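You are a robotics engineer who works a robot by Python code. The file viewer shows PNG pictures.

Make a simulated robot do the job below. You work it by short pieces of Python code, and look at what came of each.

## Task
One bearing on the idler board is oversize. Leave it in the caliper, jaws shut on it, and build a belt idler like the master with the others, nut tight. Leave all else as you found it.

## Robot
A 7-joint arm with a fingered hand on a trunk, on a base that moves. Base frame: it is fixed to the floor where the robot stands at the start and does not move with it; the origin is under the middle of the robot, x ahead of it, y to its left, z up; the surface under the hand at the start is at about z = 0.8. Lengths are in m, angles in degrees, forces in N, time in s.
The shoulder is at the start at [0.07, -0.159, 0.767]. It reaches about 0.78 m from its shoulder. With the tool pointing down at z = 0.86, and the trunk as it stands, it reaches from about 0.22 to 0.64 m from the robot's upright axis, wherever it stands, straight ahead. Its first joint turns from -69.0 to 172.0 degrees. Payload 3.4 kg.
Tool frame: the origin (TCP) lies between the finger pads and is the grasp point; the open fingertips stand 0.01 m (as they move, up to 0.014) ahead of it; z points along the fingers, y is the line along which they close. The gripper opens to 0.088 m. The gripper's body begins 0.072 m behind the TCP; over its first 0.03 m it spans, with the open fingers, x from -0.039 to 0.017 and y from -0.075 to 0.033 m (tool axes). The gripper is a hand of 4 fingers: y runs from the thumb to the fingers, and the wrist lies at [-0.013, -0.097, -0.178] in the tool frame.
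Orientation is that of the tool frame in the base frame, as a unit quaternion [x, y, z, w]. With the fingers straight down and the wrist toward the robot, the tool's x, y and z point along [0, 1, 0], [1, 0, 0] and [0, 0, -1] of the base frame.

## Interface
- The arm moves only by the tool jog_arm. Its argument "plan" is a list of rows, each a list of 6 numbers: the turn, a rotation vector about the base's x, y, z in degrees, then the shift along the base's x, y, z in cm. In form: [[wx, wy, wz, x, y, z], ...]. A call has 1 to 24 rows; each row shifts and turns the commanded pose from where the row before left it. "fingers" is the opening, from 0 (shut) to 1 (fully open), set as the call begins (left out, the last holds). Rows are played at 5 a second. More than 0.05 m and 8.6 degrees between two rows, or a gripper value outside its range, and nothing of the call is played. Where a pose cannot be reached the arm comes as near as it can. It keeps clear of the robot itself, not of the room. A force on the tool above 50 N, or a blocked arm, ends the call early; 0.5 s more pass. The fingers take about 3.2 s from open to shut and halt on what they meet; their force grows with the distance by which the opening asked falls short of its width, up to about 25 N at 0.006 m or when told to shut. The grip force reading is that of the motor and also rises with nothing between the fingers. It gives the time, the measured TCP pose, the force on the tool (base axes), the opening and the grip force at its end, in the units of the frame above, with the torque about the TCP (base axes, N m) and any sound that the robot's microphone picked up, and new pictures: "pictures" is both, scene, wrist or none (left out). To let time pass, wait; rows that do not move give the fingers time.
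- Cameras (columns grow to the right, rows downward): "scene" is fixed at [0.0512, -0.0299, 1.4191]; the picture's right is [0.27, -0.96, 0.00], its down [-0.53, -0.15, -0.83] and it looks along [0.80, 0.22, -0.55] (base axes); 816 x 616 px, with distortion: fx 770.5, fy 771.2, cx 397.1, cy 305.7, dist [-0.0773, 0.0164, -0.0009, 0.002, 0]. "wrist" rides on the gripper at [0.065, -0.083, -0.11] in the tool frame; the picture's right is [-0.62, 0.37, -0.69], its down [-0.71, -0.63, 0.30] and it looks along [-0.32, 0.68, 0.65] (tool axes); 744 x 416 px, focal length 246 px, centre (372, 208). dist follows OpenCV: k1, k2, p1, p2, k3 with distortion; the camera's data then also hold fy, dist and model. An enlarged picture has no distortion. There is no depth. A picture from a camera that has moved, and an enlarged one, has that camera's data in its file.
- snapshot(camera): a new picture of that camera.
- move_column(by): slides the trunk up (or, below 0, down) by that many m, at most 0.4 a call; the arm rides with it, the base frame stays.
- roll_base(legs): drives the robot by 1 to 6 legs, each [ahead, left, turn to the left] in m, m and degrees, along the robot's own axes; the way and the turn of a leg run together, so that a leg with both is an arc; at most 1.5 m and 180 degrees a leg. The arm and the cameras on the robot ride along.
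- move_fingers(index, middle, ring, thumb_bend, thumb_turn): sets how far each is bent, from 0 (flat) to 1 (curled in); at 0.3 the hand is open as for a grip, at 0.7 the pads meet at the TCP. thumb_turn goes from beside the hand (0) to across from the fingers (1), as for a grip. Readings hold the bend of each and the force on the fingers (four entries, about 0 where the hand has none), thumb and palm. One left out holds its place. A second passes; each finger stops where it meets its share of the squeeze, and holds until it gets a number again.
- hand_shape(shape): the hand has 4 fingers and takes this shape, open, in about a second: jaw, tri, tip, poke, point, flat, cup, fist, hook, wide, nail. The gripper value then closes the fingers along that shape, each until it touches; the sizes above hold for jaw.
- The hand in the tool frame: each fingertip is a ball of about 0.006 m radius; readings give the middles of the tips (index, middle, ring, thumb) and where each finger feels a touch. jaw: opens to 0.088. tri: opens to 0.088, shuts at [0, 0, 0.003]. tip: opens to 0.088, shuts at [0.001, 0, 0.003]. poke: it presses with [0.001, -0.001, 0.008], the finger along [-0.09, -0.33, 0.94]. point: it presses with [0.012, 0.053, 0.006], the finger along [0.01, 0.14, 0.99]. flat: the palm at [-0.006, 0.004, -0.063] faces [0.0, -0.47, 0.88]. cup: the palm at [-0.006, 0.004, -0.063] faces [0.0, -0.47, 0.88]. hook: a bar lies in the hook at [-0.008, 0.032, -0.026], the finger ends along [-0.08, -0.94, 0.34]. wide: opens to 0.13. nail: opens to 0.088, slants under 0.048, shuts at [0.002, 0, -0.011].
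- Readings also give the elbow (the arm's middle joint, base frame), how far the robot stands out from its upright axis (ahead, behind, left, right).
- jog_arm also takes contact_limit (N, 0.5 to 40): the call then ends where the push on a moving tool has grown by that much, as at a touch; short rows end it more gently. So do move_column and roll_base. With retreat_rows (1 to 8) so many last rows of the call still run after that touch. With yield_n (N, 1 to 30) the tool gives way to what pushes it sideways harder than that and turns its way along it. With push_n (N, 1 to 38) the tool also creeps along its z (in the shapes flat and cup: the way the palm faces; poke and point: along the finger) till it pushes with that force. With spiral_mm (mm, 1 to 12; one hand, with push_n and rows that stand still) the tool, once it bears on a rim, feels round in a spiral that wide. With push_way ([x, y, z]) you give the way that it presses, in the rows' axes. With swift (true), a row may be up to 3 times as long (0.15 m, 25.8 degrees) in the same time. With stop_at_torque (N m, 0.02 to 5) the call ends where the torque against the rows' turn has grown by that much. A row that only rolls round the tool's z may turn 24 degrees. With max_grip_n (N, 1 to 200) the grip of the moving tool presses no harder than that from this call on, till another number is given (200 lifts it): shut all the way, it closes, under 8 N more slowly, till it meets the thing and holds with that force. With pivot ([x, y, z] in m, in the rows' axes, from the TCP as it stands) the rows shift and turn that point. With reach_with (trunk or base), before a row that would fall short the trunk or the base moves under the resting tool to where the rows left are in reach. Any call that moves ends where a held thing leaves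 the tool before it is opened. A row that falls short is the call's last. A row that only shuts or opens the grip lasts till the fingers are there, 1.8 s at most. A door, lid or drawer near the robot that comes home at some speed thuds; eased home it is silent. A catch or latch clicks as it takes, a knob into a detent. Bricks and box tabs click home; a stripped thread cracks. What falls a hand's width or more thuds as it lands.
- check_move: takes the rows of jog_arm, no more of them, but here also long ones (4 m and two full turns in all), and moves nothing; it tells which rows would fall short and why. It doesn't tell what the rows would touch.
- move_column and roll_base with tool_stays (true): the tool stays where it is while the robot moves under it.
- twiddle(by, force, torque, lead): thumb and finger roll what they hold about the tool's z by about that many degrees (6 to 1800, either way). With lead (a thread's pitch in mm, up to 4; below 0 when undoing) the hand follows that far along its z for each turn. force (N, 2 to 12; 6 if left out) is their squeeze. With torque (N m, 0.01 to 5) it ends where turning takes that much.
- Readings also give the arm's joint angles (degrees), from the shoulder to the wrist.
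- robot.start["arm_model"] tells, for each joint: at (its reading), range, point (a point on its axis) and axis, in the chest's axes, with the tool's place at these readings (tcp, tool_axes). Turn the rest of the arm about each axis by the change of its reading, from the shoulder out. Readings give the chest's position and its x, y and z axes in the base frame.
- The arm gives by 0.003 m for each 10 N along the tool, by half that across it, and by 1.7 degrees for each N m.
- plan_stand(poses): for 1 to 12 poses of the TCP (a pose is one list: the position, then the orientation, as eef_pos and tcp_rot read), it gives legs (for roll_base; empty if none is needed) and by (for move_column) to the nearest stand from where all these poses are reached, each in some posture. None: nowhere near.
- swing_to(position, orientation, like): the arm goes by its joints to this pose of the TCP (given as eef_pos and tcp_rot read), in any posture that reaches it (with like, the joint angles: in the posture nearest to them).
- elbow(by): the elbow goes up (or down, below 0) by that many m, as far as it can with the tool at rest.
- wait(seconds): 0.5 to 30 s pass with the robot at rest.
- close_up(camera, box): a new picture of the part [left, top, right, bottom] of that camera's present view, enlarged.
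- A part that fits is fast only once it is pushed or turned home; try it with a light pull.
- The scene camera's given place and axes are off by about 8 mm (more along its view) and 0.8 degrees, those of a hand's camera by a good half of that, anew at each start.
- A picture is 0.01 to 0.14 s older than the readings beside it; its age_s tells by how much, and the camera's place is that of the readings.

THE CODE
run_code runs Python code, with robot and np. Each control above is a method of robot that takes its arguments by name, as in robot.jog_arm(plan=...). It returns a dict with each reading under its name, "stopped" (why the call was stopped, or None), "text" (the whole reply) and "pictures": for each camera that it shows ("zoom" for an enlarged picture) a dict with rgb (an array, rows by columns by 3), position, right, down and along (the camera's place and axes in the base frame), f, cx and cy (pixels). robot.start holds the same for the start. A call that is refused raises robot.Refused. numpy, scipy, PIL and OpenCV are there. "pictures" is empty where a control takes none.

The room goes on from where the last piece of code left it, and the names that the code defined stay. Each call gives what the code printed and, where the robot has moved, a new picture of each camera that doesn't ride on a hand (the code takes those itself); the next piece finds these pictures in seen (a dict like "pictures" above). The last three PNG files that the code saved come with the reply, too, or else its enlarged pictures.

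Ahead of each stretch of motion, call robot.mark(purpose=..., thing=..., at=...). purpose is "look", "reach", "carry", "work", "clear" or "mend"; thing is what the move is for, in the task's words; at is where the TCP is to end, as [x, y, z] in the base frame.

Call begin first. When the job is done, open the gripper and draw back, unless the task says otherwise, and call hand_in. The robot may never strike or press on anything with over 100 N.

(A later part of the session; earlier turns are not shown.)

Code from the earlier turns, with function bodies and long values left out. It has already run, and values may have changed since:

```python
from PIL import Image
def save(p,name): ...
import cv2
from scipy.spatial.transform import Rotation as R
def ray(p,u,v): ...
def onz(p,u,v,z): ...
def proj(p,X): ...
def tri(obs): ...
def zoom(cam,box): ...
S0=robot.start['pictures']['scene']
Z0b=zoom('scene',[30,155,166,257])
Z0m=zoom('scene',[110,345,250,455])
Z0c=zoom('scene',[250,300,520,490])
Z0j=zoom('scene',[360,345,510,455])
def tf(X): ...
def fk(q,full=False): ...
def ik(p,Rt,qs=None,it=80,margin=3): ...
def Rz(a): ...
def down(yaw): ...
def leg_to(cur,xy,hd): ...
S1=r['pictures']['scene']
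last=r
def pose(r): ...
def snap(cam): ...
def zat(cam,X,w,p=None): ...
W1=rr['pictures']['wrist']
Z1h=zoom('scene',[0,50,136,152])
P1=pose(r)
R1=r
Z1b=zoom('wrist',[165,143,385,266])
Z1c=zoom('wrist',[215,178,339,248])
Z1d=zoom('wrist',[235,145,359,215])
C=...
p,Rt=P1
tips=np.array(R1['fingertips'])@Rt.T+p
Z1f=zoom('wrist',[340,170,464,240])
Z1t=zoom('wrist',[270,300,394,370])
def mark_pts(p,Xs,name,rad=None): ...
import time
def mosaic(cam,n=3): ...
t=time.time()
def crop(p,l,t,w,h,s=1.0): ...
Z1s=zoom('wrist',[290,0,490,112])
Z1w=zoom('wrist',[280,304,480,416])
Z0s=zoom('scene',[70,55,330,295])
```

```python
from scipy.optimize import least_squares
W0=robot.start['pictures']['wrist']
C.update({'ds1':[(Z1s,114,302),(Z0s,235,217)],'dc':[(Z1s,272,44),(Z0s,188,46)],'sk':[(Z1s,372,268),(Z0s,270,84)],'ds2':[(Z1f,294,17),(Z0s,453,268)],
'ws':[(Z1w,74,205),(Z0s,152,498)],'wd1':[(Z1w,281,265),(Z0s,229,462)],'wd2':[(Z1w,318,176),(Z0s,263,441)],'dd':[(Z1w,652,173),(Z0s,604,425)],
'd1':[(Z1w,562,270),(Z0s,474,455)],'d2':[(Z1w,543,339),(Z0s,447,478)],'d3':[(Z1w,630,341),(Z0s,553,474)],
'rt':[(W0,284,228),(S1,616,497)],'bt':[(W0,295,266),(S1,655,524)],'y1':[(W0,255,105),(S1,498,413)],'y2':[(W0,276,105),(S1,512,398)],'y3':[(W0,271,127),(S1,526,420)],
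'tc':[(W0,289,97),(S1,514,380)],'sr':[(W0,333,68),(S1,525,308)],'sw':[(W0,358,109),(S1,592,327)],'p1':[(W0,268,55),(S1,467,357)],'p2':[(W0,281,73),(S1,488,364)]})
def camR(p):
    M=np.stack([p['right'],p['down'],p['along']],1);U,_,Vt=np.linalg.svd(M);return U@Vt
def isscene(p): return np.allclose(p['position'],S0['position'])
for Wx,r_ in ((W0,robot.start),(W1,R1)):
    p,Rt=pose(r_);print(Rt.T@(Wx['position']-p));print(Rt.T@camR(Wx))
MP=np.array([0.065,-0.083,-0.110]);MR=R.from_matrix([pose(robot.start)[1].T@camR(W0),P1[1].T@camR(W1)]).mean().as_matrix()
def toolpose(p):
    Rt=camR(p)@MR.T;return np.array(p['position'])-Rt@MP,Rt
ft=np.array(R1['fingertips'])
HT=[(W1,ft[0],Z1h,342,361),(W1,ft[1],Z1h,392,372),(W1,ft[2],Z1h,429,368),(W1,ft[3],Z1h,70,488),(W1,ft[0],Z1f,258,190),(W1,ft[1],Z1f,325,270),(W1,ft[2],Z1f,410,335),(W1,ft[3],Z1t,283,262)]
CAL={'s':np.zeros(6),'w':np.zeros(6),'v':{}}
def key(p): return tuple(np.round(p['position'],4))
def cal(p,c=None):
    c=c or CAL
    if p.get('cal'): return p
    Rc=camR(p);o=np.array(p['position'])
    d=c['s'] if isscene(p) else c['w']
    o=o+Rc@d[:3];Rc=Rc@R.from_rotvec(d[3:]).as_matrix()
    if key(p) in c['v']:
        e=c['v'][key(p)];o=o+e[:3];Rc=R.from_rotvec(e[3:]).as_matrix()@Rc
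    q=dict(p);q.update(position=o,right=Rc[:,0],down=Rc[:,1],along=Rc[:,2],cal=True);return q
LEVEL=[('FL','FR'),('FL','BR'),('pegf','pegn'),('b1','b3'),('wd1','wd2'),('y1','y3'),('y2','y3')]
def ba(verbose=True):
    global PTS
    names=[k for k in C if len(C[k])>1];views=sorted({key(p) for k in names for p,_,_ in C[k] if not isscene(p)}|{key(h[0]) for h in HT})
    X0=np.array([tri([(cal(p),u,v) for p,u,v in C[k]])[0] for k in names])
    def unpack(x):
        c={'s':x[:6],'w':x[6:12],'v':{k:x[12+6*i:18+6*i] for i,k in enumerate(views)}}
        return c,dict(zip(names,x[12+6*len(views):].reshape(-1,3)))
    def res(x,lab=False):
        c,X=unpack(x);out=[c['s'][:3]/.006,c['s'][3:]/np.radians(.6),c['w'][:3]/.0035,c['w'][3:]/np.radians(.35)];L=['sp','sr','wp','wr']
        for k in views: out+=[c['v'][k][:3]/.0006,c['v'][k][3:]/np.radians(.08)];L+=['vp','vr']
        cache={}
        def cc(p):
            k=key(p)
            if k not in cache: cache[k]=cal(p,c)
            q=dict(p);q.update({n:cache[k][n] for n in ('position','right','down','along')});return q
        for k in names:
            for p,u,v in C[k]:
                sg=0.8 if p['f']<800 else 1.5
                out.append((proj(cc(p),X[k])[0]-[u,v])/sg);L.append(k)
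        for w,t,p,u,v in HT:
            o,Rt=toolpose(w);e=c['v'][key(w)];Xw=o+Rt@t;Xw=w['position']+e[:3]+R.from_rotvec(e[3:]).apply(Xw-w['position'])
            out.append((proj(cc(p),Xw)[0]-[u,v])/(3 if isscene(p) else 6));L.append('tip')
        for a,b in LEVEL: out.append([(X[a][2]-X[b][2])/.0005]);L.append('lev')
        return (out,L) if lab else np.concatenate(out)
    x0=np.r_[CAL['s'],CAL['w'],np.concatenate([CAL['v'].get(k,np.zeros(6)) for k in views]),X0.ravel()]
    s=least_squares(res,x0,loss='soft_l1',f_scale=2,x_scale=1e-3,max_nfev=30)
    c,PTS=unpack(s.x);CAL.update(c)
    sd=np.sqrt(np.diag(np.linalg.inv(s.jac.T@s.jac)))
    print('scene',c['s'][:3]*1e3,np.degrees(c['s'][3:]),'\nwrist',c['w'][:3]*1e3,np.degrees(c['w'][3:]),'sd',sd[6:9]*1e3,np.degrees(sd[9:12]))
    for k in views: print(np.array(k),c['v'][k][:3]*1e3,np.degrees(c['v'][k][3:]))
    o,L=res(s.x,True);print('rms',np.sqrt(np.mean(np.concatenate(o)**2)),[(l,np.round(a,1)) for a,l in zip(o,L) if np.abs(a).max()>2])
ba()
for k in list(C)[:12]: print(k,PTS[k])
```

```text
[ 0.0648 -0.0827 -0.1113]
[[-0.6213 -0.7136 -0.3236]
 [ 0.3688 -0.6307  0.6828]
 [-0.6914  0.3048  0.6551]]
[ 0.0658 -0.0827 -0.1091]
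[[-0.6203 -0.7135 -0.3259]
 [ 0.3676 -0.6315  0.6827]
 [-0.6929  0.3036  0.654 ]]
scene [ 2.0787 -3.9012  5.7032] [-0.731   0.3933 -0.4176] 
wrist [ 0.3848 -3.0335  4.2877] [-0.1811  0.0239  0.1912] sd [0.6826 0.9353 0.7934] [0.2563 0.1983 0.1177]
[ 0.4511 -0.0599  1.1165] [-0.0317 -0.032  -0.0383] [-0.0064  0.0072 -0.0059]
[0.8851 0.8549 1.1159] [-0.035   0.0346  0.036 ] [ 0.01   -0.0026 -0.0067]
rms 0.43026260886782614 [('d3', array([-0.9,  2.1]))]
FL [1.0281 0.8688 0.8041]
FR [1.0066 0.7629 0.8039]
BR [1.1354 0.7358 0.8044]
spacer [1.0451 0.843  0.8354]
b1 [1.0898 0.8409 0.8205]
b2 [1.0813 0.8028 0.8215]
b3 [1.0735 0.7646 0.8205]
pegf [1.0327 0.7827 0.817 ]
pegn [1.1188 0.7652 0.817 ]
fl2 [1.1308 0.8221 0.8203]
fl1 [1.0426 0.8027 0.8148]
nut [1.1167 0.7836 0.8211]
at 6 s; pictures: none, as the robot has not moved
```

```python
def circ(c,n,r,N=60):
    n=np.array(n,float);n/=np.linalg.norm(n);e1=np.cross(n,[0,1.,0.01]);e1/=np.linalg.norm(e1);e2=np.cross(n,e1)
    t=np.linspace(0,2*np.pi,N,endpoint=False);return np.array(c)+r*(np.outer(np.cos(t),e1)+np.outer(np.sin(t),e2))
def draw(p,curves,name,pts=(),gain=1.0):
    p=cal(p);im=np.clip(255*(np.asarray(p['rgb'])/255.)**(1/gain),0,255).astype('uint8').copy()
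    for cv in curves: cv2.polylines(im,[np.round((proj(p,cv)-.5)*16).astype(np.int32)],True,(0,255,0),1,cv2.LINE_AA,4)
    for X in pts:
        u,v=proj(p,X)[0];cv2.drawMarker(im,(int(u),int(v)),(255,0,0),cv2.MARKER_CROSS,9,1)
    Image.fromarray(im).save(name)
def onplane(p,u,v,c,n):
    o,d=ray(p,u,v);return o+d*np.dot(c-o,n)/np.dot(d,n)
def fitcircle(obs,c0,r0,n0=(0,0),fixn=False,fixr=False):
    def res(x):
        n=np.array([x[3],x[4],1.]);n/=np.linalg.norm(n);out=[]
        for p,uv in obs:
            P=proj(cal(p),circ(x[:3],n,x[5],720))
            for q in uv:
                i=np.argmin(np.linalg.norm(P-q,axis=1));t=P[(i+1)%720]-P[i-1];t/=np.linalg.norm(t);d=np.array(q)-P[i];out.append(d[0]*t[1]-d[1]*t[0])
        if fixn: out+=list((x[3:5]-n0)*1e4)
        if fixr: out.append((x[5]-r0)*1e6)
        return np.array(out)
    s=least_squares(res,np.r_[c0,n0,r0],x_scale=[1e-3]*3+[.05]*2+[1e-3]);x=s.x;n=np.array([x[3],x[4],1.]);n/=np.linalg.norm(n)
    return x[:3],n,x[5],float(np.sqrt(np.mean(s.fun**2)))
f1=fitcircle([(Z1c,[(245,228),(262,190),(325,167),(390,192),(418,245),(402,293),(340,315),(272,286)]),(Z0b,[(249,333),(275,315),(320,300),(355,296),(376,303),(345,323),(300,338),(265,342)])],PTS['fl1'],.017,(0.1,.3));print('fl1',f1)
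nt=fitcircle([(Z1d,[(401,243),(415,217),(445,209),(485,226),(499,260),(485,288),(455,296),(415,278)]),(Z0b,[(468,217),(485,200),(515,186),(545,184),(535,198),(505,213),(478,221)])],PTS['nut'],.012,(0.1,.3));print('nut',nt)
cw=np.array([(392,209),(440,193),(490,172),(530,142),(562,100),(583,50),(590,5)]);cs=np.array([(477,207),(483,165),(489,120),(496,75),(503,40),(512,15),(522,0)])
csd=np.concatenate([np.linspace(cs[i],cs[i+1],30) for i in range(len(cs)-1)])
cZ1d,cZ0b=cal(Z1d),cal(Z0b);CORD=[]
for u,v in cw:
    rs=[tri([(cZ1d,u,v),(cZ0b,a,b)]) for a,b in csd];i=int(np.argmin([e[0] for _,e in rs]));print('cord',rs[i][0],round(rs[i][1][0],4),csd[i]);CORD.append(rs[i][0])
Zu=np.array([0,0,1.])
cur=[circ(PTS['b2'],Zu,.013),circ(PTS['b2']-.008*Zu,Zu,.013),circ(PTS['b1'],Zu,.011),circ(PTS['b3'],Zu,.011),circ(PTS['spacer'],Zu,.007),circ(PTS['spacer']-.022*Zu,Zu,.007),circ(*f1[:3]),circ(*nt[:3]),circ(nt[0]-.01*nt[1],nt[1],nt[2]),circ(PTS['fl2']-.004*Zu,Zu,.017)]
draw(Z1c,cur,'a.png');draw(Z1d,cur,'b.png');draw(Z0b,cur,'c.png')
```

```text
fl1 (array([1.0426, 0.8024, 0.8146]), array([0.0799, 0.1896, 0.9786]), np.float64(0.017924257711083483), 1.0951333277727877)
nut (array([1.1162, 0.7831, 0.8215]), array([-0.06  ,  0.2987,  0.9525]), np.float64(0.012406995190825698), 0.6946803520138547)
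cord [1.1211 0.7991 0.8143] 0.0006 [477. 207.]
cord [1.1231 0.7947 0.8281] 0.0 [482.7931 166.4483]
cord [1.126  0.7909 0.843 ] 0.0001 [489. 120.]
cord [1.1315 0.7895 0.8546] 0.0 [495.5172  78.1034]
cord [1.1405 0.7907 0.8634] 0.0 [503.3103  39.1379]
cord [1.1539 0.7939 0.8674] 0.0 [515.7931   9.3103]
cord [1.1662 0.799  0.8663] 0.0017 [522.   0.]
at 6 s; pictures: a.png, b.png, c.png
```

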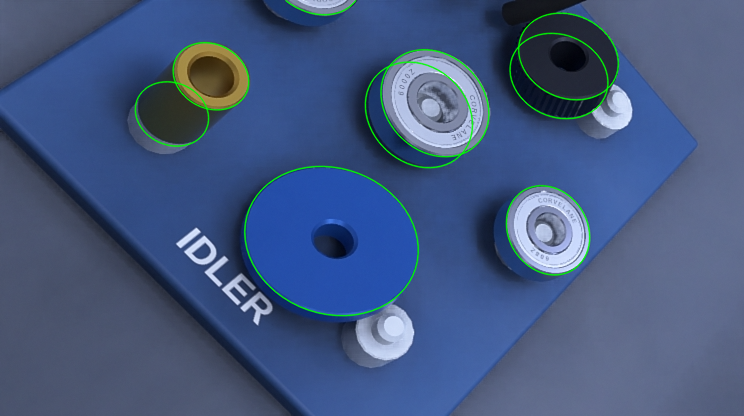

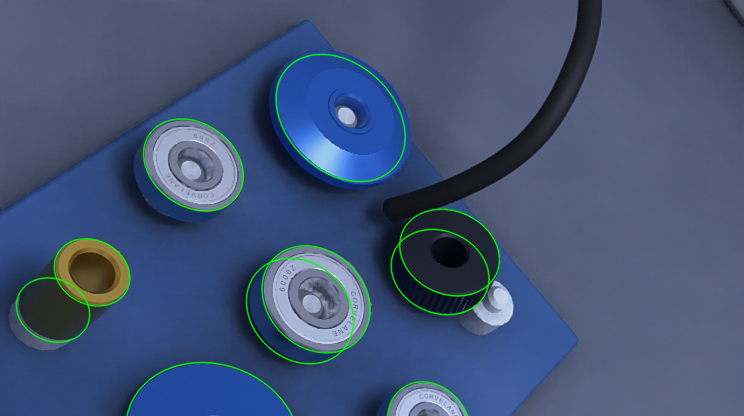

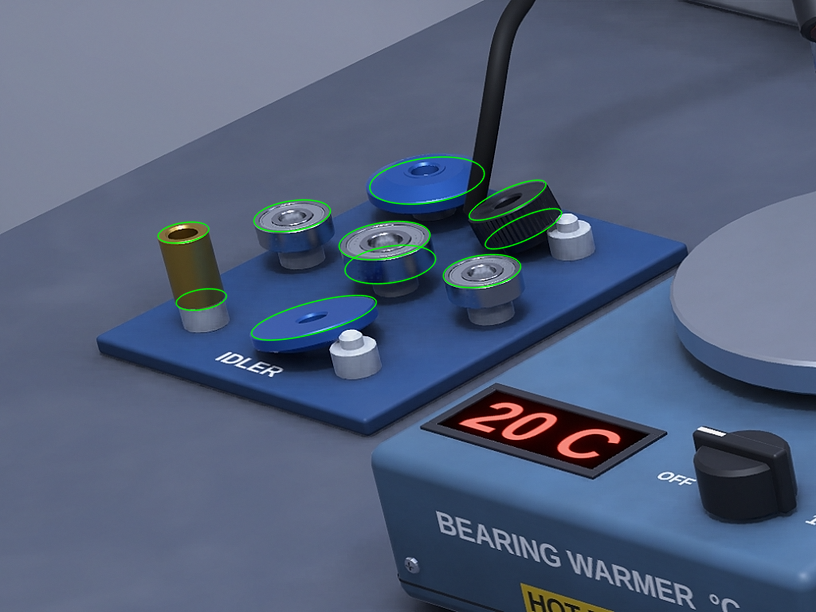

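```python
cm=cal(Z0m);cc_=cal(Z0c);cj=cal(Z0j);cW0=cal(W0)
ZT=0.799
b=onz(cm,566,578,ZT);print('plate bottom corner',b)
def height(p,u,v,xy):
    o,d=ray(p,u,v);t=np.dot(np.array(xy[:2])-o[:2],d[:2])/np.dot(d[:2],d[:2]);X=o+t*d;return X[2],np.linalg.norm(X[:2]-xy[:2])
print('plate top',height(cm,562,548,b))
zp=height(cm,562,548,b)[0]
sh=onz(cm,299.5,312,zp);print('shaft',sh,'top',height(cm,254,99,sh),'thread start',height(cm,260,131,sh))
ms=onz(cm,537.5,406,zp);print('master',ms,'nut top',height(cm,496,168,ms),'red',height(cm,495,164,ms),'up fl',height(cm,506,222,ms),'low fl',height(cm,521,316,ms))
draw(crop(W0,130,0,150,125,5),[],'a.png',gain=1.6)
draw(Z0j,[],'b.png',gain=1.8)
zz=zoom('scene',[165,362,235,428]);draw(zz,[],'c.png',gain=1.4)
```

```text
plate bottom corner [0.5959 0.3338 0.799 ]
plate top (np.float64(0.8073867511215227), np.float64(0.0002762922479761102))
shaft [0.6451 0.4213 0.8074] top (np.float64(0.8662603824225141), np.float64(0.0002705812504489578)) thread start (np.float64(0.8577391353835863), np.float64(6.861931672412261e-05))
master [0.6326 0.358  0.8074] nut top (np.float64(0.8722475041987341), np.float64(0.0002912269899061336)) red (np.float64(0.8733065134768545), np.float64(0.00023792309112205287)) up fl (np.float64(0.8579757683099993), np.float64(0.0003403794906390445)) low fl (np.float64(0.8326030980766862), np.float64(4.578169401310098e-05))
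at 6 s; pictures: a.png, b.png, c.png
```

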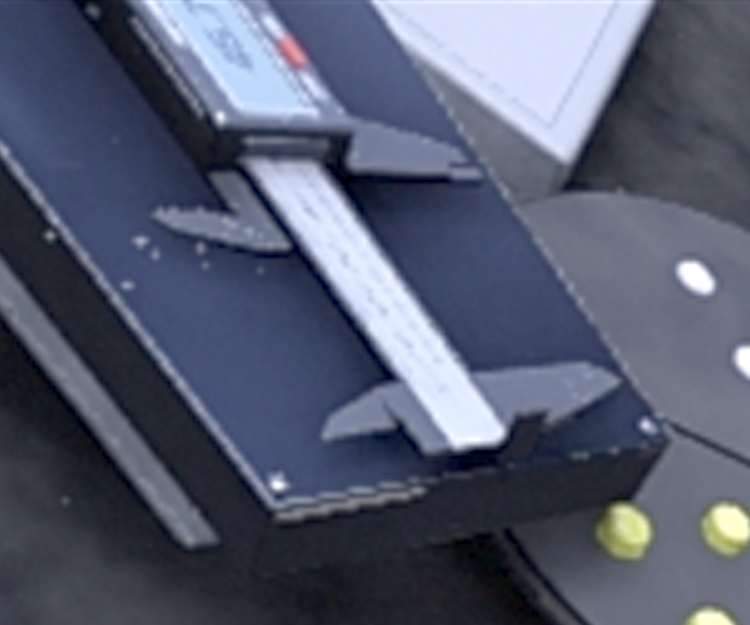

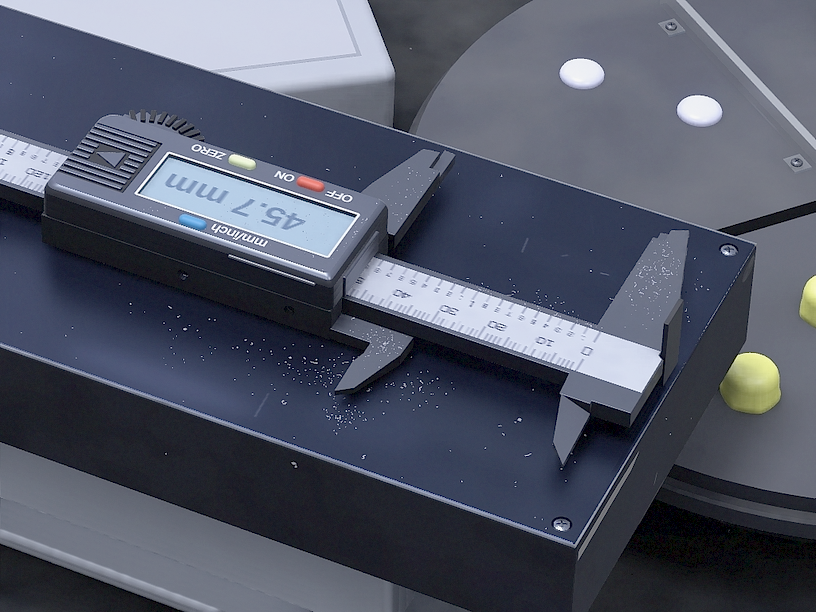

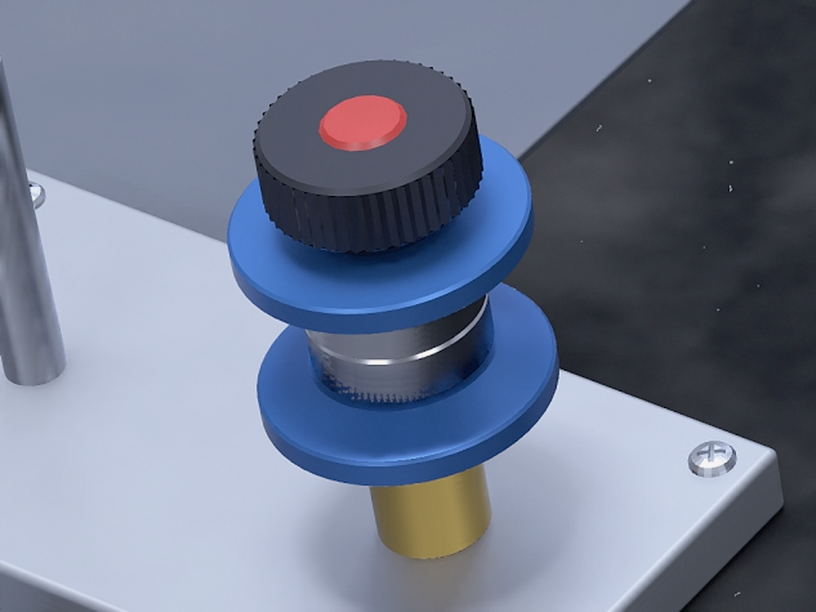

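```python
def w0(u,v): return (W0,130+u/5+.5,v/5+.5)
C.update({'cs1':[w0(278,484),(Z0j,562,524)],'cs2':[w0(646,427),(Z0j,729,250)],'ij1':[w0(322,437),(Z0j,561,465)],'ij2':[w0(153,216),(Z0j,336,391)],'red':[w0(292,50),(Z0j,311,183)],'mj':[w0(485,175),(Z0j,455,152)],'be1':[w0(452,446),(Z0j,642,393)],'be2':[w0(505,438),(Z0j,660,352)]})
LEVEL+= [('cs1','cs2'),('be1','be2')]
ba()
for k in ['FL','b2','cs1','cs2','ij1','ij2','red','mj','be1','be2']: print(k,PTS[k],tf(PTS[k]))
cj=cal(Z0j)
zb=PTS['be1'][2]
print('scale check 0..40',np.linalg.norm(onz(cj,587,350,zb)-onz(cj,402,294,zb)))
for n,(u,v,z) in dict(fix_root=(598,330,zb-.001),fix_tip=(660,234,zb-.001),mov_root=(390,238,zb-.001),mov_tip=(455,152,zb-.001)).items(): print(n,onz(cj,u,v,z),tf(onz(cj,u,v,z)))
cm=cal(Z0m);ms=onz(cm,537.5,406,zp)
prof=[(0,.007),(.022,.018),(.025,.018),(.029,.011),(.036,.011),(.0475,.018),(.0505,.018),(.0545,.0125),(.0645,.0125)]
draw(zz,[circ(ms+h*Zu,Zu,r_) for h,r_ in prof],'a.png',gain=1.4)
```

```text
scene [ 2.6537 -3.763   5.4625] [-0.7351  0.3718 -0.4045] 
wrist [ 0.3602 -3.1695  4.1695] [-0.2162  0.028   0.1637] sd [0.6651 0.8956 0.7671] [0.2477 0.1956 0.1126]
[ 0.4511 -0.0599  1.1165] [-0.0311 -0.0195 -0.0388] [-0.0169  0.0111  0.0007]
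[0.8851 0.8549 1.1159] [-0.035   0.0279  0.0365] [ 0.0184 -0.0067 -0.0134]
rms 0.4139217945928278 []
FL [1.028  0.8688 0.8041] [0.8397 1.0519 0.8041]
b2 [1.0812 0.8028 0.8215] [0.9047 0.9975 0.8215]
cs1 [0.619  0.051  0.8701] [0.5973 0.1703 0.8701]
cs2 [0.7046 0.0343 0.8701] [0.6845 0.1705 0.8701]
ij1 [0.6306 0.0538 0.8738] [0.6081 0.1753 0.8738]
ij2 [0.6393 0.0994 0.8731] [0.6078 0.2217 0.8731]
red [0.6817 0.1156 0.887 ] [0.6463 0.2458 0.887 ]
mj [0.7122 0.0927 0.8763] [0.6806 0.2293 0.8763]
be1 [0.6502 0.0424 0.8774] [0.6296 0.1679 0.8774]
be2 [0.6627 0.0411 0.8774] [0.6421 0.169  0.8774]
scale check 0..40 0.03837751968908461
fix_root [0.6666 0.054  0.8764] [0.6434 0.1825 0.8764]
fix_tip [0.6982 0.0477 0.8764] [0.6756 0.1824 0.8764]
mov_root [0.6819 0.0991 0.8764] [0.6497 0.2297 0.8764]
mov_tip [0.7118 0.0926 0.8764] [0.6803 0.2291 0.8764]
at 6 s; pictures: a.png
```

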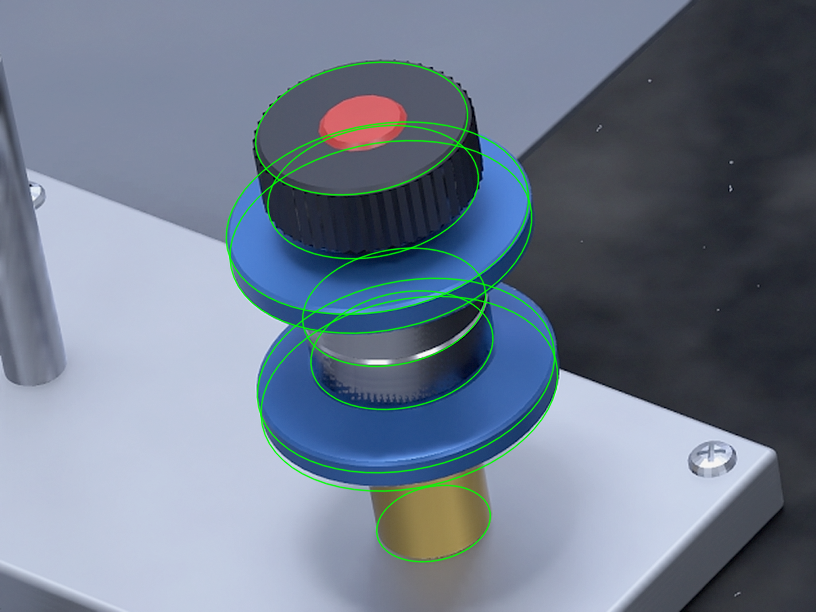

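```python
def show(r,keys=('stopped','clock','eef_pos','tcp_rot','wrist_force','moment','finger_gap','grasp_force','finger forces','fingertips','joint angles')):
    print({k:r.get(k) for k in keys})
def rows_through(way,vmax=0.04,wmax=7.5,ease=True,nmin=1):
    # way: list of (p,R); constant-ish pace with eased ends
    L=[max(np.linalg.norm(b[0]-a[0])/vmax,np.degrees(R.from_matrix(b[1]@a[1].T).magnitude())/wmax,1e-6) for a,b in zip(way,way[1:])]
    S=np.r_[0,np.cumsum(L)];tot=S[-1]
    n=max(nmin,int(np.ceil(tot+(1.0 if ease and tot>2 else 0))))
    w=np.ones(n)
    if ease and tot>2: w[0]=w[-1]=0.5
    ss=np.cumsum(w)/w.sum()*tot
    out=[];pp,Rp=way[0]
    for s in ss:
        i=min(np.searchsorted(S,s-1e-9)-1,len(L)-1);i=max(i,0);t=(s-S[i])/L[i]
        a,b=way[i],way[i+1];p=a[0]+t*(b[0]-a[0]);Rm=R.from_rotvec(t*R.from_matrix(b[1]@a[1].T).as_rotvec()).as_matrix()@a[1]
        out.append([float(x) for x in np.r_[np.degrees(R.from_matrix(Rm@Rp.T).as_rotvec()),(p-pp)*100]]);pp,Rp=p,Rm
    return out
robot.mark(purpose='reach',thing='oversize bearing',at=[1.081,0.803,0.822])
r=robot.move_column(by=0.18,tool_stays=True);print(r['text'])
r=robot.hand_shape(shape='tri');print(r['text'])
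cur=pose(r)
hov=(PTS['b2']+np.array([-0.02,-0.005,0.075]),down(38))
plan=rows_through([cur,hov]);print(len(plan));print(robot.check_move(plan=plan)['text'])
z=zat('scene',cur[0]+[0,0,.03],136);save(z,'a.png');save(snap('wrist'),'b.png')
```

```text
clock: 8.8
eef_pos: [0.9575, 0.7784, 1.005]
tcp_rot: [0.754, 0.657, 0.001, -0.001]
wrist_force: [0.6, 0.5, -0.1]
moment: [-0.01, 0.0, 0.04]
finger_gap: 0.0877
grasp_force: 0.1
shape: jaw
bend: [0.3, 0.3, 0.3, 0.3, 0.97]
finger forces: [0.0, 0.0, 0.0, 0.0, 0.1, 0.0]
fingertips: [[0.0052, 0.0487, 0.0023], [-0.0091, 0.0505, 0.0026], [-0.0235, 0.0509, -0.0003], [0.0, -0.0498, 0.0018]]
joint angles: [169.4, -14.9, -10.2, 92.3, 25.9, -43.8, -15.3]
elbow: [0.5777, 0.8645, 1.2074]
trunk travel left (down, up): [-0.569, 0.271]
robot x, y, heading: [0.4473, 0.9778, -7.9]
stands out: [0.598, 0.242, 0.255, 0.254]
chest position: [0.447, 0.9765, 0.9455]
chest axes: [[0.9904, -0.1379, -0.0004], [0.1379, 0.9904, 0.0006], [0.0003, -0.0007, 1.0]]
clock: 9.7
eef_pos: [0.9576, 0.7783, 1.0053]
tcp_rot: [0.754, 0.657, 0.001, -0.001]
wrist_force: [-0.6, -0.3, -1.1]
moment: [0.01, 0.03, -0.01]
finger_gap: 0.0862
grasp_force: 0.0
shape: tri
bend: [0.31, 0.3, 0.92, 0.3, 0.97]
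finger forces: [0.1, 0.1, 0.1, 0.1, 0.0, 0.1]
fingertips: [[0.0074, 0.0491, 0.0025], [-0.0069, 0.0501, 0.0028], [-0.0209, -0.0064, -0.0417], [0.0, -0.0498, 0.0018]]
joint angles: [169.4, -14.9, -10.2, 92.3, 25.9, -43.8, -15.2]
elbow: [0.5805, 0.8635, 1.2097]
trunk travel left (down, up): [-0.569, 0.271]
robot x, y, heading: [0.4473, 0.9778, -7.9]
stands out: [0.598, 0.242, 0.255, 0.254]
chest position: [0.447, 0.9765, 0.9456]
chest axes: [[0.9904, -0.1379, -0.0004], [0.1379, 0.9904, 0.0006], [0.0003, -0.0007, 1.0]]
8
every row is in reach
fingertips at the last pose, as now bent (base frame): [[1.096, 0.834, 0.895], [1.105, 0.824, 0.894], [1.07, 0.779, 0.939], [1.022, 0.768, 0.896]]
at 10 s; pictures: scene, a.png, b.png
```

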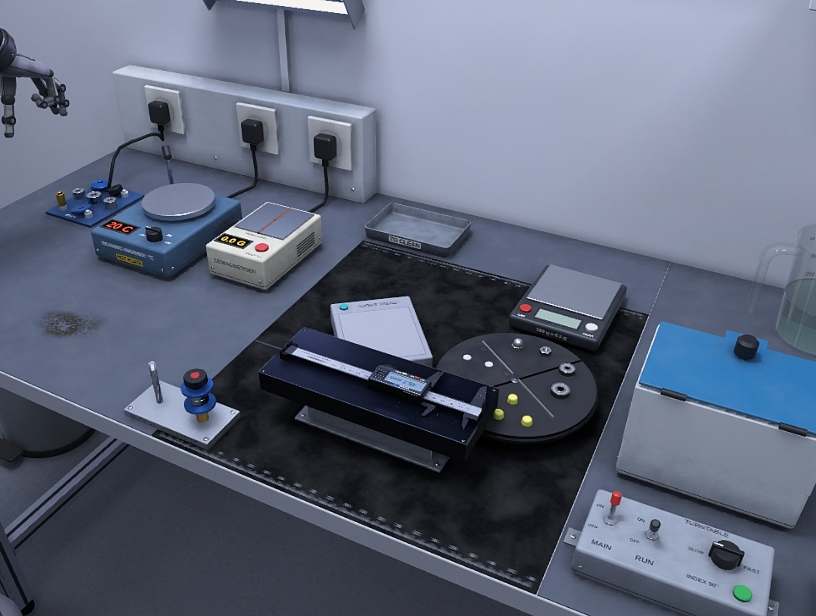

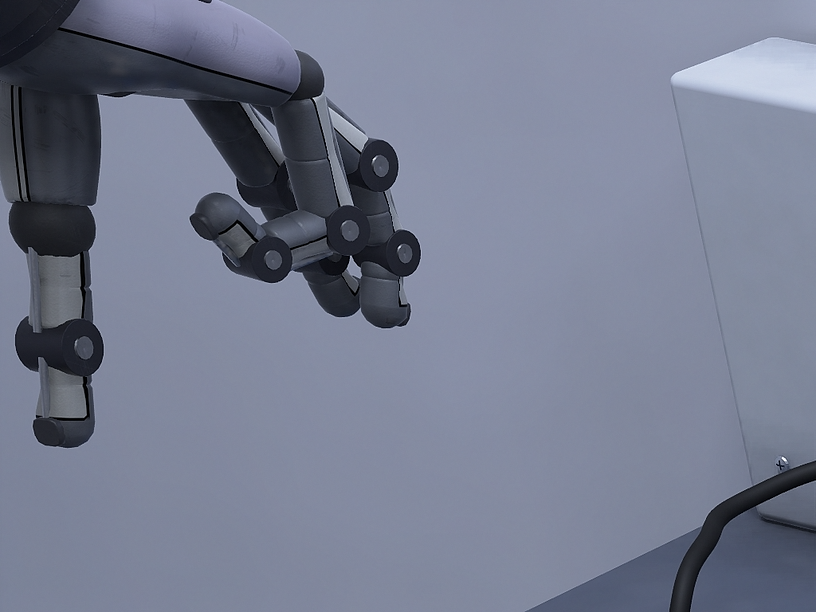

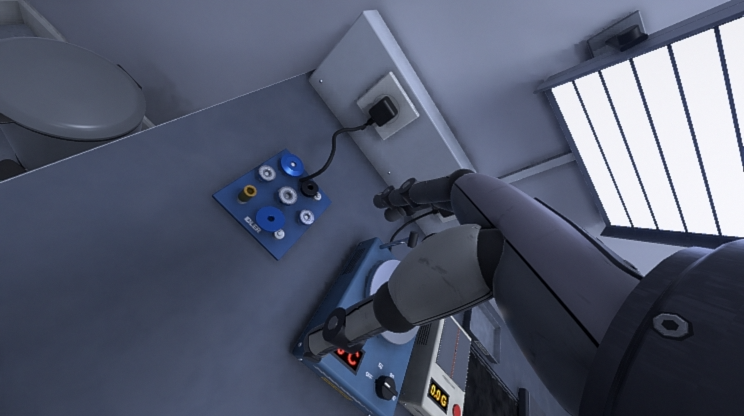

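```python
hov=(PTS['b2']+np.array([-0.008,-0.002,0.06]),down(38))
plan=rows_through([cur,(hov[0]+[-0.03,-0.005,0.045],down(28)),hov])
r=robot.jog_arm(plan=plan,fingers=0.37,pictures='wrist');show(r);CMD=hov
W2=r['pictures']['wrist'];R2=r
print(CMD[0],toolpose(W2)[0])
Z2=zat('wrist',PTS['b2'],330,cal(W2));save(Z2,'a.png')
Z2s=zat('scene',hov[0]+[0,0,-.01],136,cal(S0));save(Z2s,'b.png')
def tipsw(r):
    p,Rt=pose(r);return np.array(r['fingertips'])@Rt.T+p
mark_pts(cal(Z2s),tipsw(r),'b.png',.006)
draw(Z2,[circ(PTS['b2'],Zu,.013),circ(PTS['b1'],Zu,.011),circ(PTS['b3'],Zu,.011),circ(PTS['spacer'],Zu,.007),circ(*f1[:3]),circ(*nt[:3])],'a.png')
save(W2,'c.png')
```

```text
{'stopped': None, 'clock': 12.0, 'eef_pos': [1.0737, 0.8008, 0.8823], 'tcp_rot': [0.438, 0.899, 0.0, -0.001], 'wrist_force': [-0.9, -0.7, 0.6], 'moment': [-0.04, 0.0, 0.02], 'finger_gap': 0.0305, 'grasp_force': 0.0, 'finger forces': [0.1, 0.0, 0.0, 0.1, 0.0, 0.1], 'fingertips': [[0.0072, 0.022, 0.0047], [-0.0067, 0.0227, 0.002], [-0.0217, -0.0058, -0.0466], [-0.0002, -0.0239, 0.0037]], 'joint angles': [131.4, 6.3, 9.9, 57.4, 19.1, -49.8, -55.9]}
[1.0732 0.8008 0.8815] [1.0742 0.8004 0.8831]
at 12 s; pictures: scene, b.png, a.png, c.png
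```

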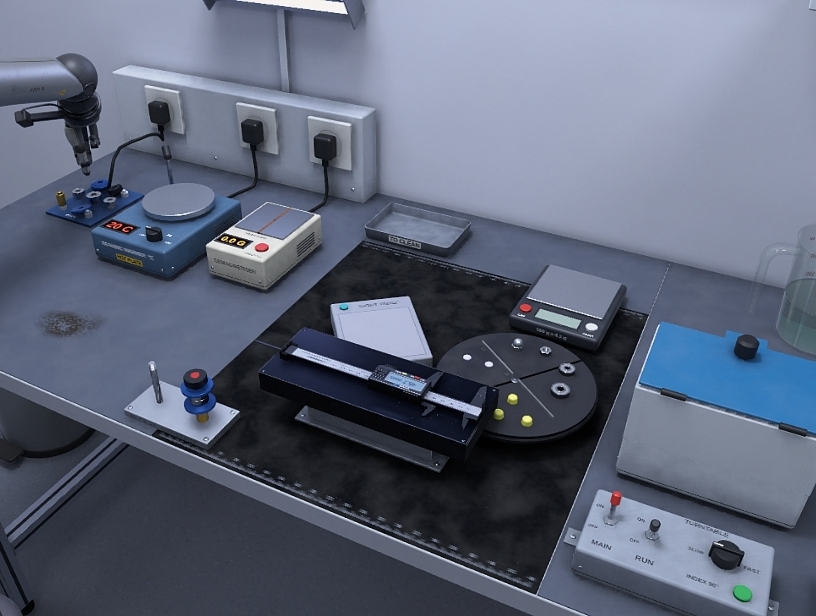

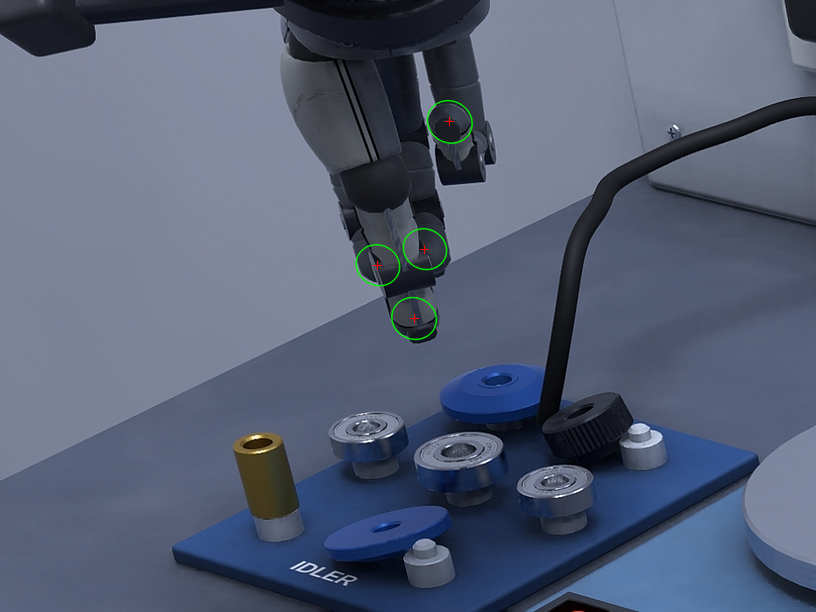

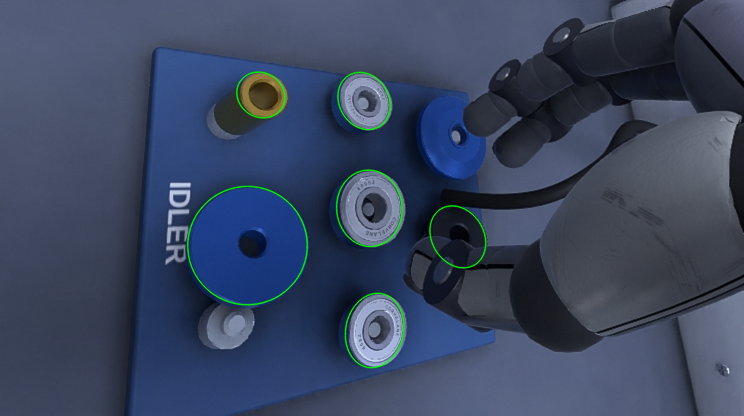

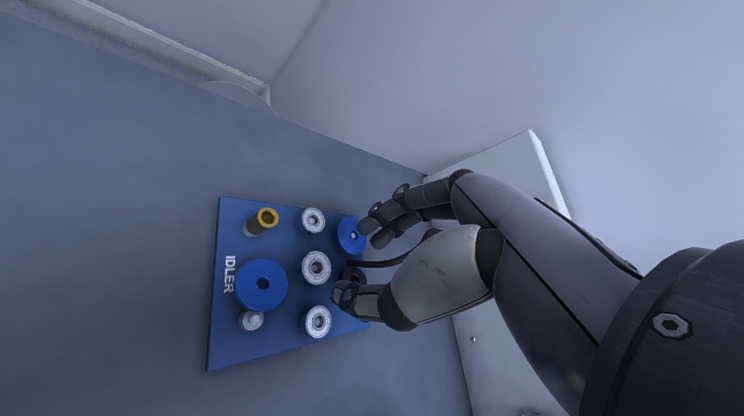

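```python
for k,(u,v) in dict(spacer=(263,94),b1=(366,100),b2=(371,207),b3=(377,329),fl1=(253,243),pegf=(234,322),FL=(156,48),fl2=(460,133),ds2=(724,370),BR=(494,342)).items(): C[k].append((Z2,u,v))
C['FR'].append((W2,207,370));C['dc'].append((W2,529,130))
ft=np.array(R2['fingertips'])
HT+=[(W2,ft[0],Z2,483,118),(W2,ft[1],Z2,514,148),(W2,ft[3],Z2s,415,319),(W2,ft[2],Z2s,450,122)]
ba()
for k in list(C)[:12]: print(k,PTS[k])
def Ry(a): return R.from_euler('y',a,degrees=True).as_matrix()
def Rx(a): return R.from_euler('x',a,degrees=True).as_matrix()
def go(way,vmax=0.04,wmax=7.5,hold=0,ease=True,nmin=1,**kw):
    global CMD,last
    plan=rows_through([CMD]+way,vmax,wmax,ease,nmin)+[[0]*6]*hold
    r=robot.jog_arm(plan=plan,**kw);last=r
    CMD=way[-1] if r['stopped'] is None else pose(r)
    return r
Rg=down(38)@Ry(9);G=np.array([0.0002,-0.0002,0.0035])
tgt=PTS['b2']-[0,0,0.0030]-Rg@G-[0.0004,0,0.0005]
print(tgt)
r=go([(tgt+[0,0,0.025],Rg),(tgt,Rg)],vmax=0.015,wmax=5,pictures='wrist');show(r)
W3=r['pictures']['wrist'];print(toolpose(W3)[0]);print(tipsw(r)-PTS['b2'])
Z3=zat('wrist',PTS['b2'],200,cal(W3));draw(Z3,[circ(PTS['b2'],Zu,.013)],'a.png',gain=1.3)
Z3s=zat('scene',PTS['b2']+[0,0,.02],136,cal(S0));save(Z3s,'b.png')
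```

```text
scene [ 3.3499 -3.6015  6.3621] [-0.7182  0.3249 -0.377 ] 
wrist [ 0.6608 -3.1605  4.0622] [-0.1861 -0.046   0.1831] sd [0.5531 0.6453 0.6312] [0.1838 0.1576 0.0953]
[ 0.4511 -0.0599  1.1165] [-0.0525 -0.005  -0.0683] [-0.0168  0.0126  0.0015]
[0.8851 0.8549 1.1159] [ 0.0266 -0.0307  0.2504] [ 0.0054 -0.0233 -0.0202]
[0.9687 0.8003 0.993 ] [-0.0463  0.049  -0.1763] [0.0028 0.0191 0.0102]
rms 0.4384055010164577 [('d3', array([-0.9,  2. ]))]
FL [1.0289 0.8692 0.8043]
FR [1.007  0.7633 0.804 ]
BR [1.1348 0.7356 0.8047]
spacer [1.0451 0.8431 0.8358]
b1 [1.0897 0.8411 0.8209]
b2 [1.0811 0.803  0.8219]
b3 [1.0735 0.7648 0.8209]
pegf [1.0326 0.7828 0.8174]
pegn [1.1188 0.7653 0.8174]
fl2 [1.131  0.8224 0.8207]
fl1 [1.0425 0.8025 0.8153]
nut [1.1167 0.7837 0.8215]
[1.0813 0.8025 0.8218]
{'stopped': None, 'clock': 14.4, 'eef_pos': [1.0816, 0.8039, 0.8231], 'tcp_rot': [0.437, 0.896, 0.033, -0.071], 'wrist_force': [-1.2, 0.1, 0.0], 'moment': [-0.03, -0.03, 0.01], 'finger_gap': 0.0305, 'grasp_force': 0.1, 'finger forces': [0.1, 0.0, 0.0, 0.0, 0.0, 0.0], 'fingertips': [[0.0072, 0.022, 0.0047], [-0.0067, 0.0227, 0.002], [-0.0217, -0.0058, -0.0466], [-0.0002, -0.0239, 0.0037]], 'joint angles': [119.2, 8.1, 12.7, 47.5, 21.4, -54.9, -56.1]}
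[1.0807 0.805  0.823 ]
[[ 0.013   0.0206 -0.0024]
 [ 0.0223  0.0099 -0.0019]
 [ 0.0137 -0.0252  0.0439]
 [-0.0186 -0.0135 -0.0024]]
at 14 s; pictures: scene, a.png, b.png
```

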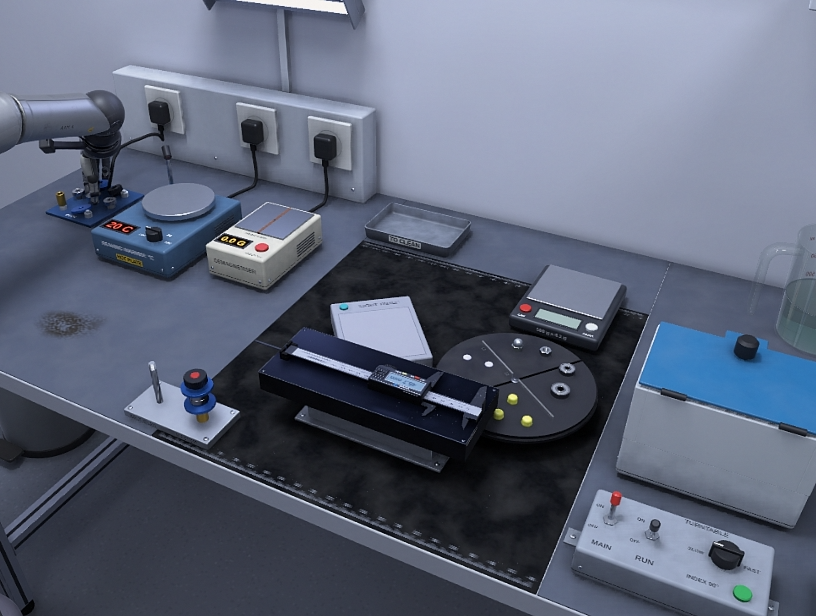

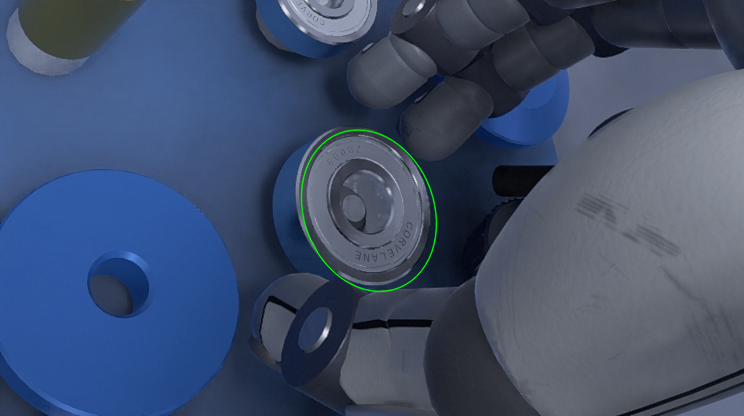

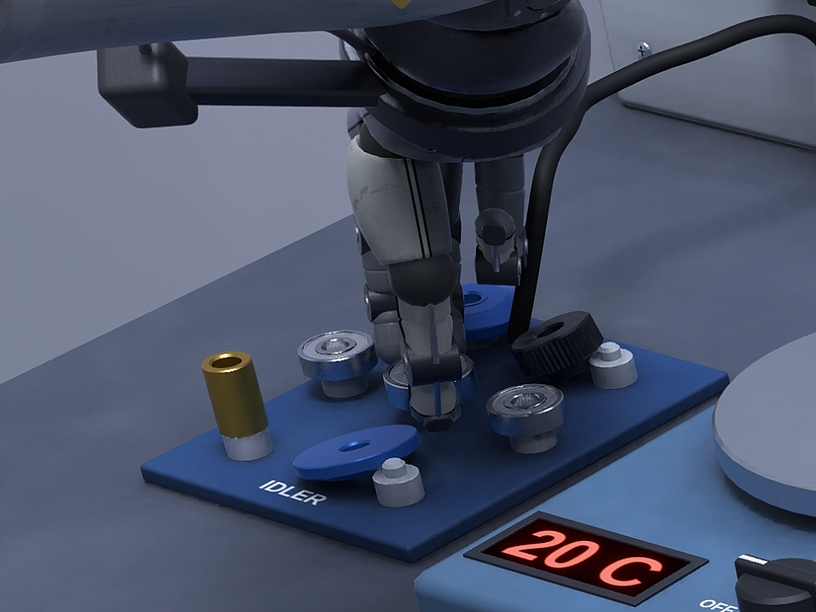

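```python
def tcam(p):
    d=CAL['w'];o=MP+MR@d[:3];Rc=MR@R.from_rotvec(d[3:]).as_matrix()
    q=dict(p);q.update(position=o,right=Rc[:,0],down=Rc[:,1],along=Rc[:,2],cal=True);return q
r=robot.jog_arm(plan=[[0]*6],fingers=0,max_grip_n=10,pictures='wrist');show(r);print(r['text'])
W4=r['pictures']['wrist']
Z4=zat('wrist',PTS['b2'],200,cal(W4));draw(Z4,[],'a.png',gain=1.3)
print(tipsw(r)-PTS['b2'])
```

```text
{'stopped': None, 'clock': 15.9, 'eef_pos': [1.0816, 0.804, 0.8231], 'tcp_rot': [0.437, 0.896, 0.033, -0.071], 'wrist_force': [0.2, -1.1, -0.2], 'moment': [-0.03, -0.03, 0.01], 'finger_gap': 0.0195, 'grasp_force': 10.0, 'finger forces': [5.0, 4.8, 0.1, 0.0, 9.5, 0.0], 'fingertips': [[0.0082, 0.0148, 0.0041], [-0.0068, 0.0163, 0.0028], [-0.0207, -0.0058, -0.0506], [0.0, -0.016, 0.0024]], 'joint angles': [119.2, 8.1, 12.7, 47.5, 21.4, -54.8, -56.1]}
clock: 15.9
eef_pos: [1.0816, 0.804, 0.8231]
tcp_rot: [0.437, 0.896, 0.033, -0.071]
wrist_force: [0.2, -1.1, -0.2]
mean force: [-0.08, 0.02, 0.22]
moment: [-0.03, -0.03, 0.01]
finger_gap: 0.0195
grasp_force: 10.0
shape: tri
bend: [0.62, 0.6, 0.99, 0.6, 1.0]
finger forces: [5.0, 4.8, 0.1, 0.0, 9.5, 0.0]
fingertips: [[0.0082, 0.0148, 0.0041], [-0.0068, 0.0163, 0.0028], [-0.0207, -0.0058, -0.0506], [0.0, -0.016, 0.0024]]
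touch: [[0.0062, 0.012, 0.0029], [-0.0062, 0.0128, 0.0025], -, [-0.0008, -0.012, 0.002]]
joint angles: [119.2, 8.1, 12.7, 47.5, 21.4, -54.8, -56.1]
elbow: [0.7423, 0.7422, 1.0563]
joints allow a turn about the tool's z of: [50.0, -10.0]
trunk travel left (down, up): [-0.569, 0.271]
robot x, y, heading: [0.4473, 0.9778, -7.9]
stands out: [0.708, 0.242, 0.255, 0.254]
chest position: [0.4484, 0.9759, 0.9459]
chest axes: [[0.9904, -0.1379, -0.0011], [0.1379, 0.9904, 0.0009], [0.001, -0.001, 1.0]]
[[ 0.0068  0.017  -0.0016]
 [ 0.0172  0.0061 -0.0027]
 [ 0.0135 -0.0248  0.048 ]
 [-0.0123 -0.0085 -0.0011]]
at 16 s; pictures: scene, a.png
```

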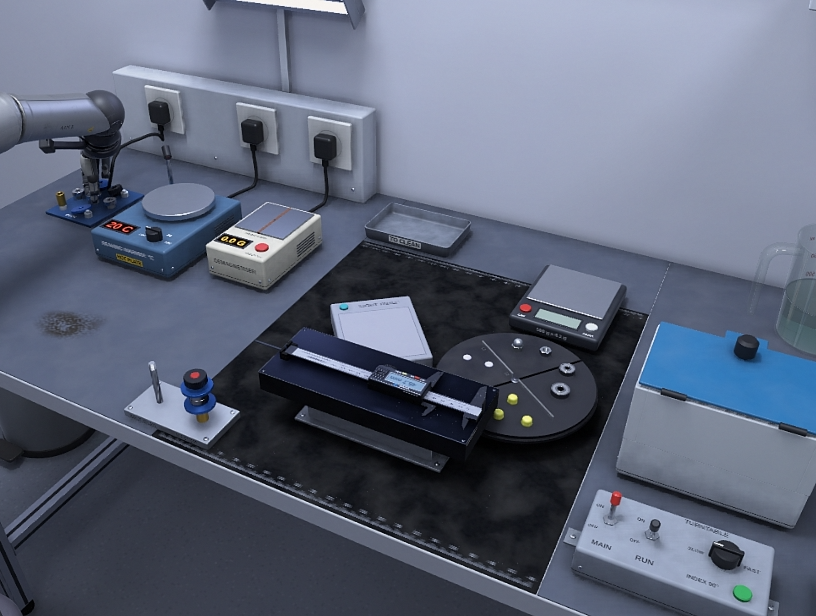

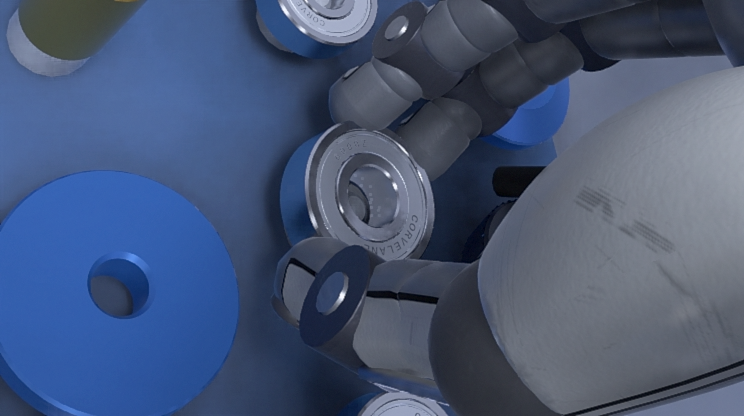

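```python
robot.mark(purpose='carry',thing='oversize bearing to the caliper',at=[0.694,0.067,0.879])
p0=CMD[0].copy()
r=go([(p0+[0,0,0.012],Rg),(p0+[-0.012,0,0.06],down(36)@Ry(5)),(p0+[-0.06,-0.01,0.115],down(25)),(np.array([0.90,0.765,0.965]),down(12))],vmax=0.035,pictures='wrist');show(r);print(r.get('touch'))
W5=r['pictures']['wrist']
Z5=zat('wrist',[0,0,0.002],124,tcam(W5));draw(Z5,[],'a.png',gain=1.3)
```

```text
{'stopped': None, 'clock': 19.8, 'eef_pos': [0.8985, 0.7648, 0.9658], 'tcp_rot': [0.629, 0.777, 0.002, 0.001], 'wrist_force': [0.9, 0.2, 0.2], 'moment': [0.02, 0.0, -0.02], 'finger_gap': 0.0192, 'grasp_force': 10.0, 'finger forces': [5.0, 4.7, 0.0, 0.0, 9.5, 0.0], 'fingertips': [[0.0078, 0.0135, 0.0039], [-0.0068, 0.0163, 0.0028], [-0.0212, -0.0035, -0.0552], [-0.0005, -0.0171, 0.0023]], 'joint angles': [147.9, 57.4, 58.3, 109.6, -74.0, -65.9, 28.7]}
[[0.0063, 0.0106, 0.0024], [-0.0064, 0.0128, 0.0025], None, [0.0006, -0.0132, 0.0017]]
at 20 s; pictures: scene, a.png
```

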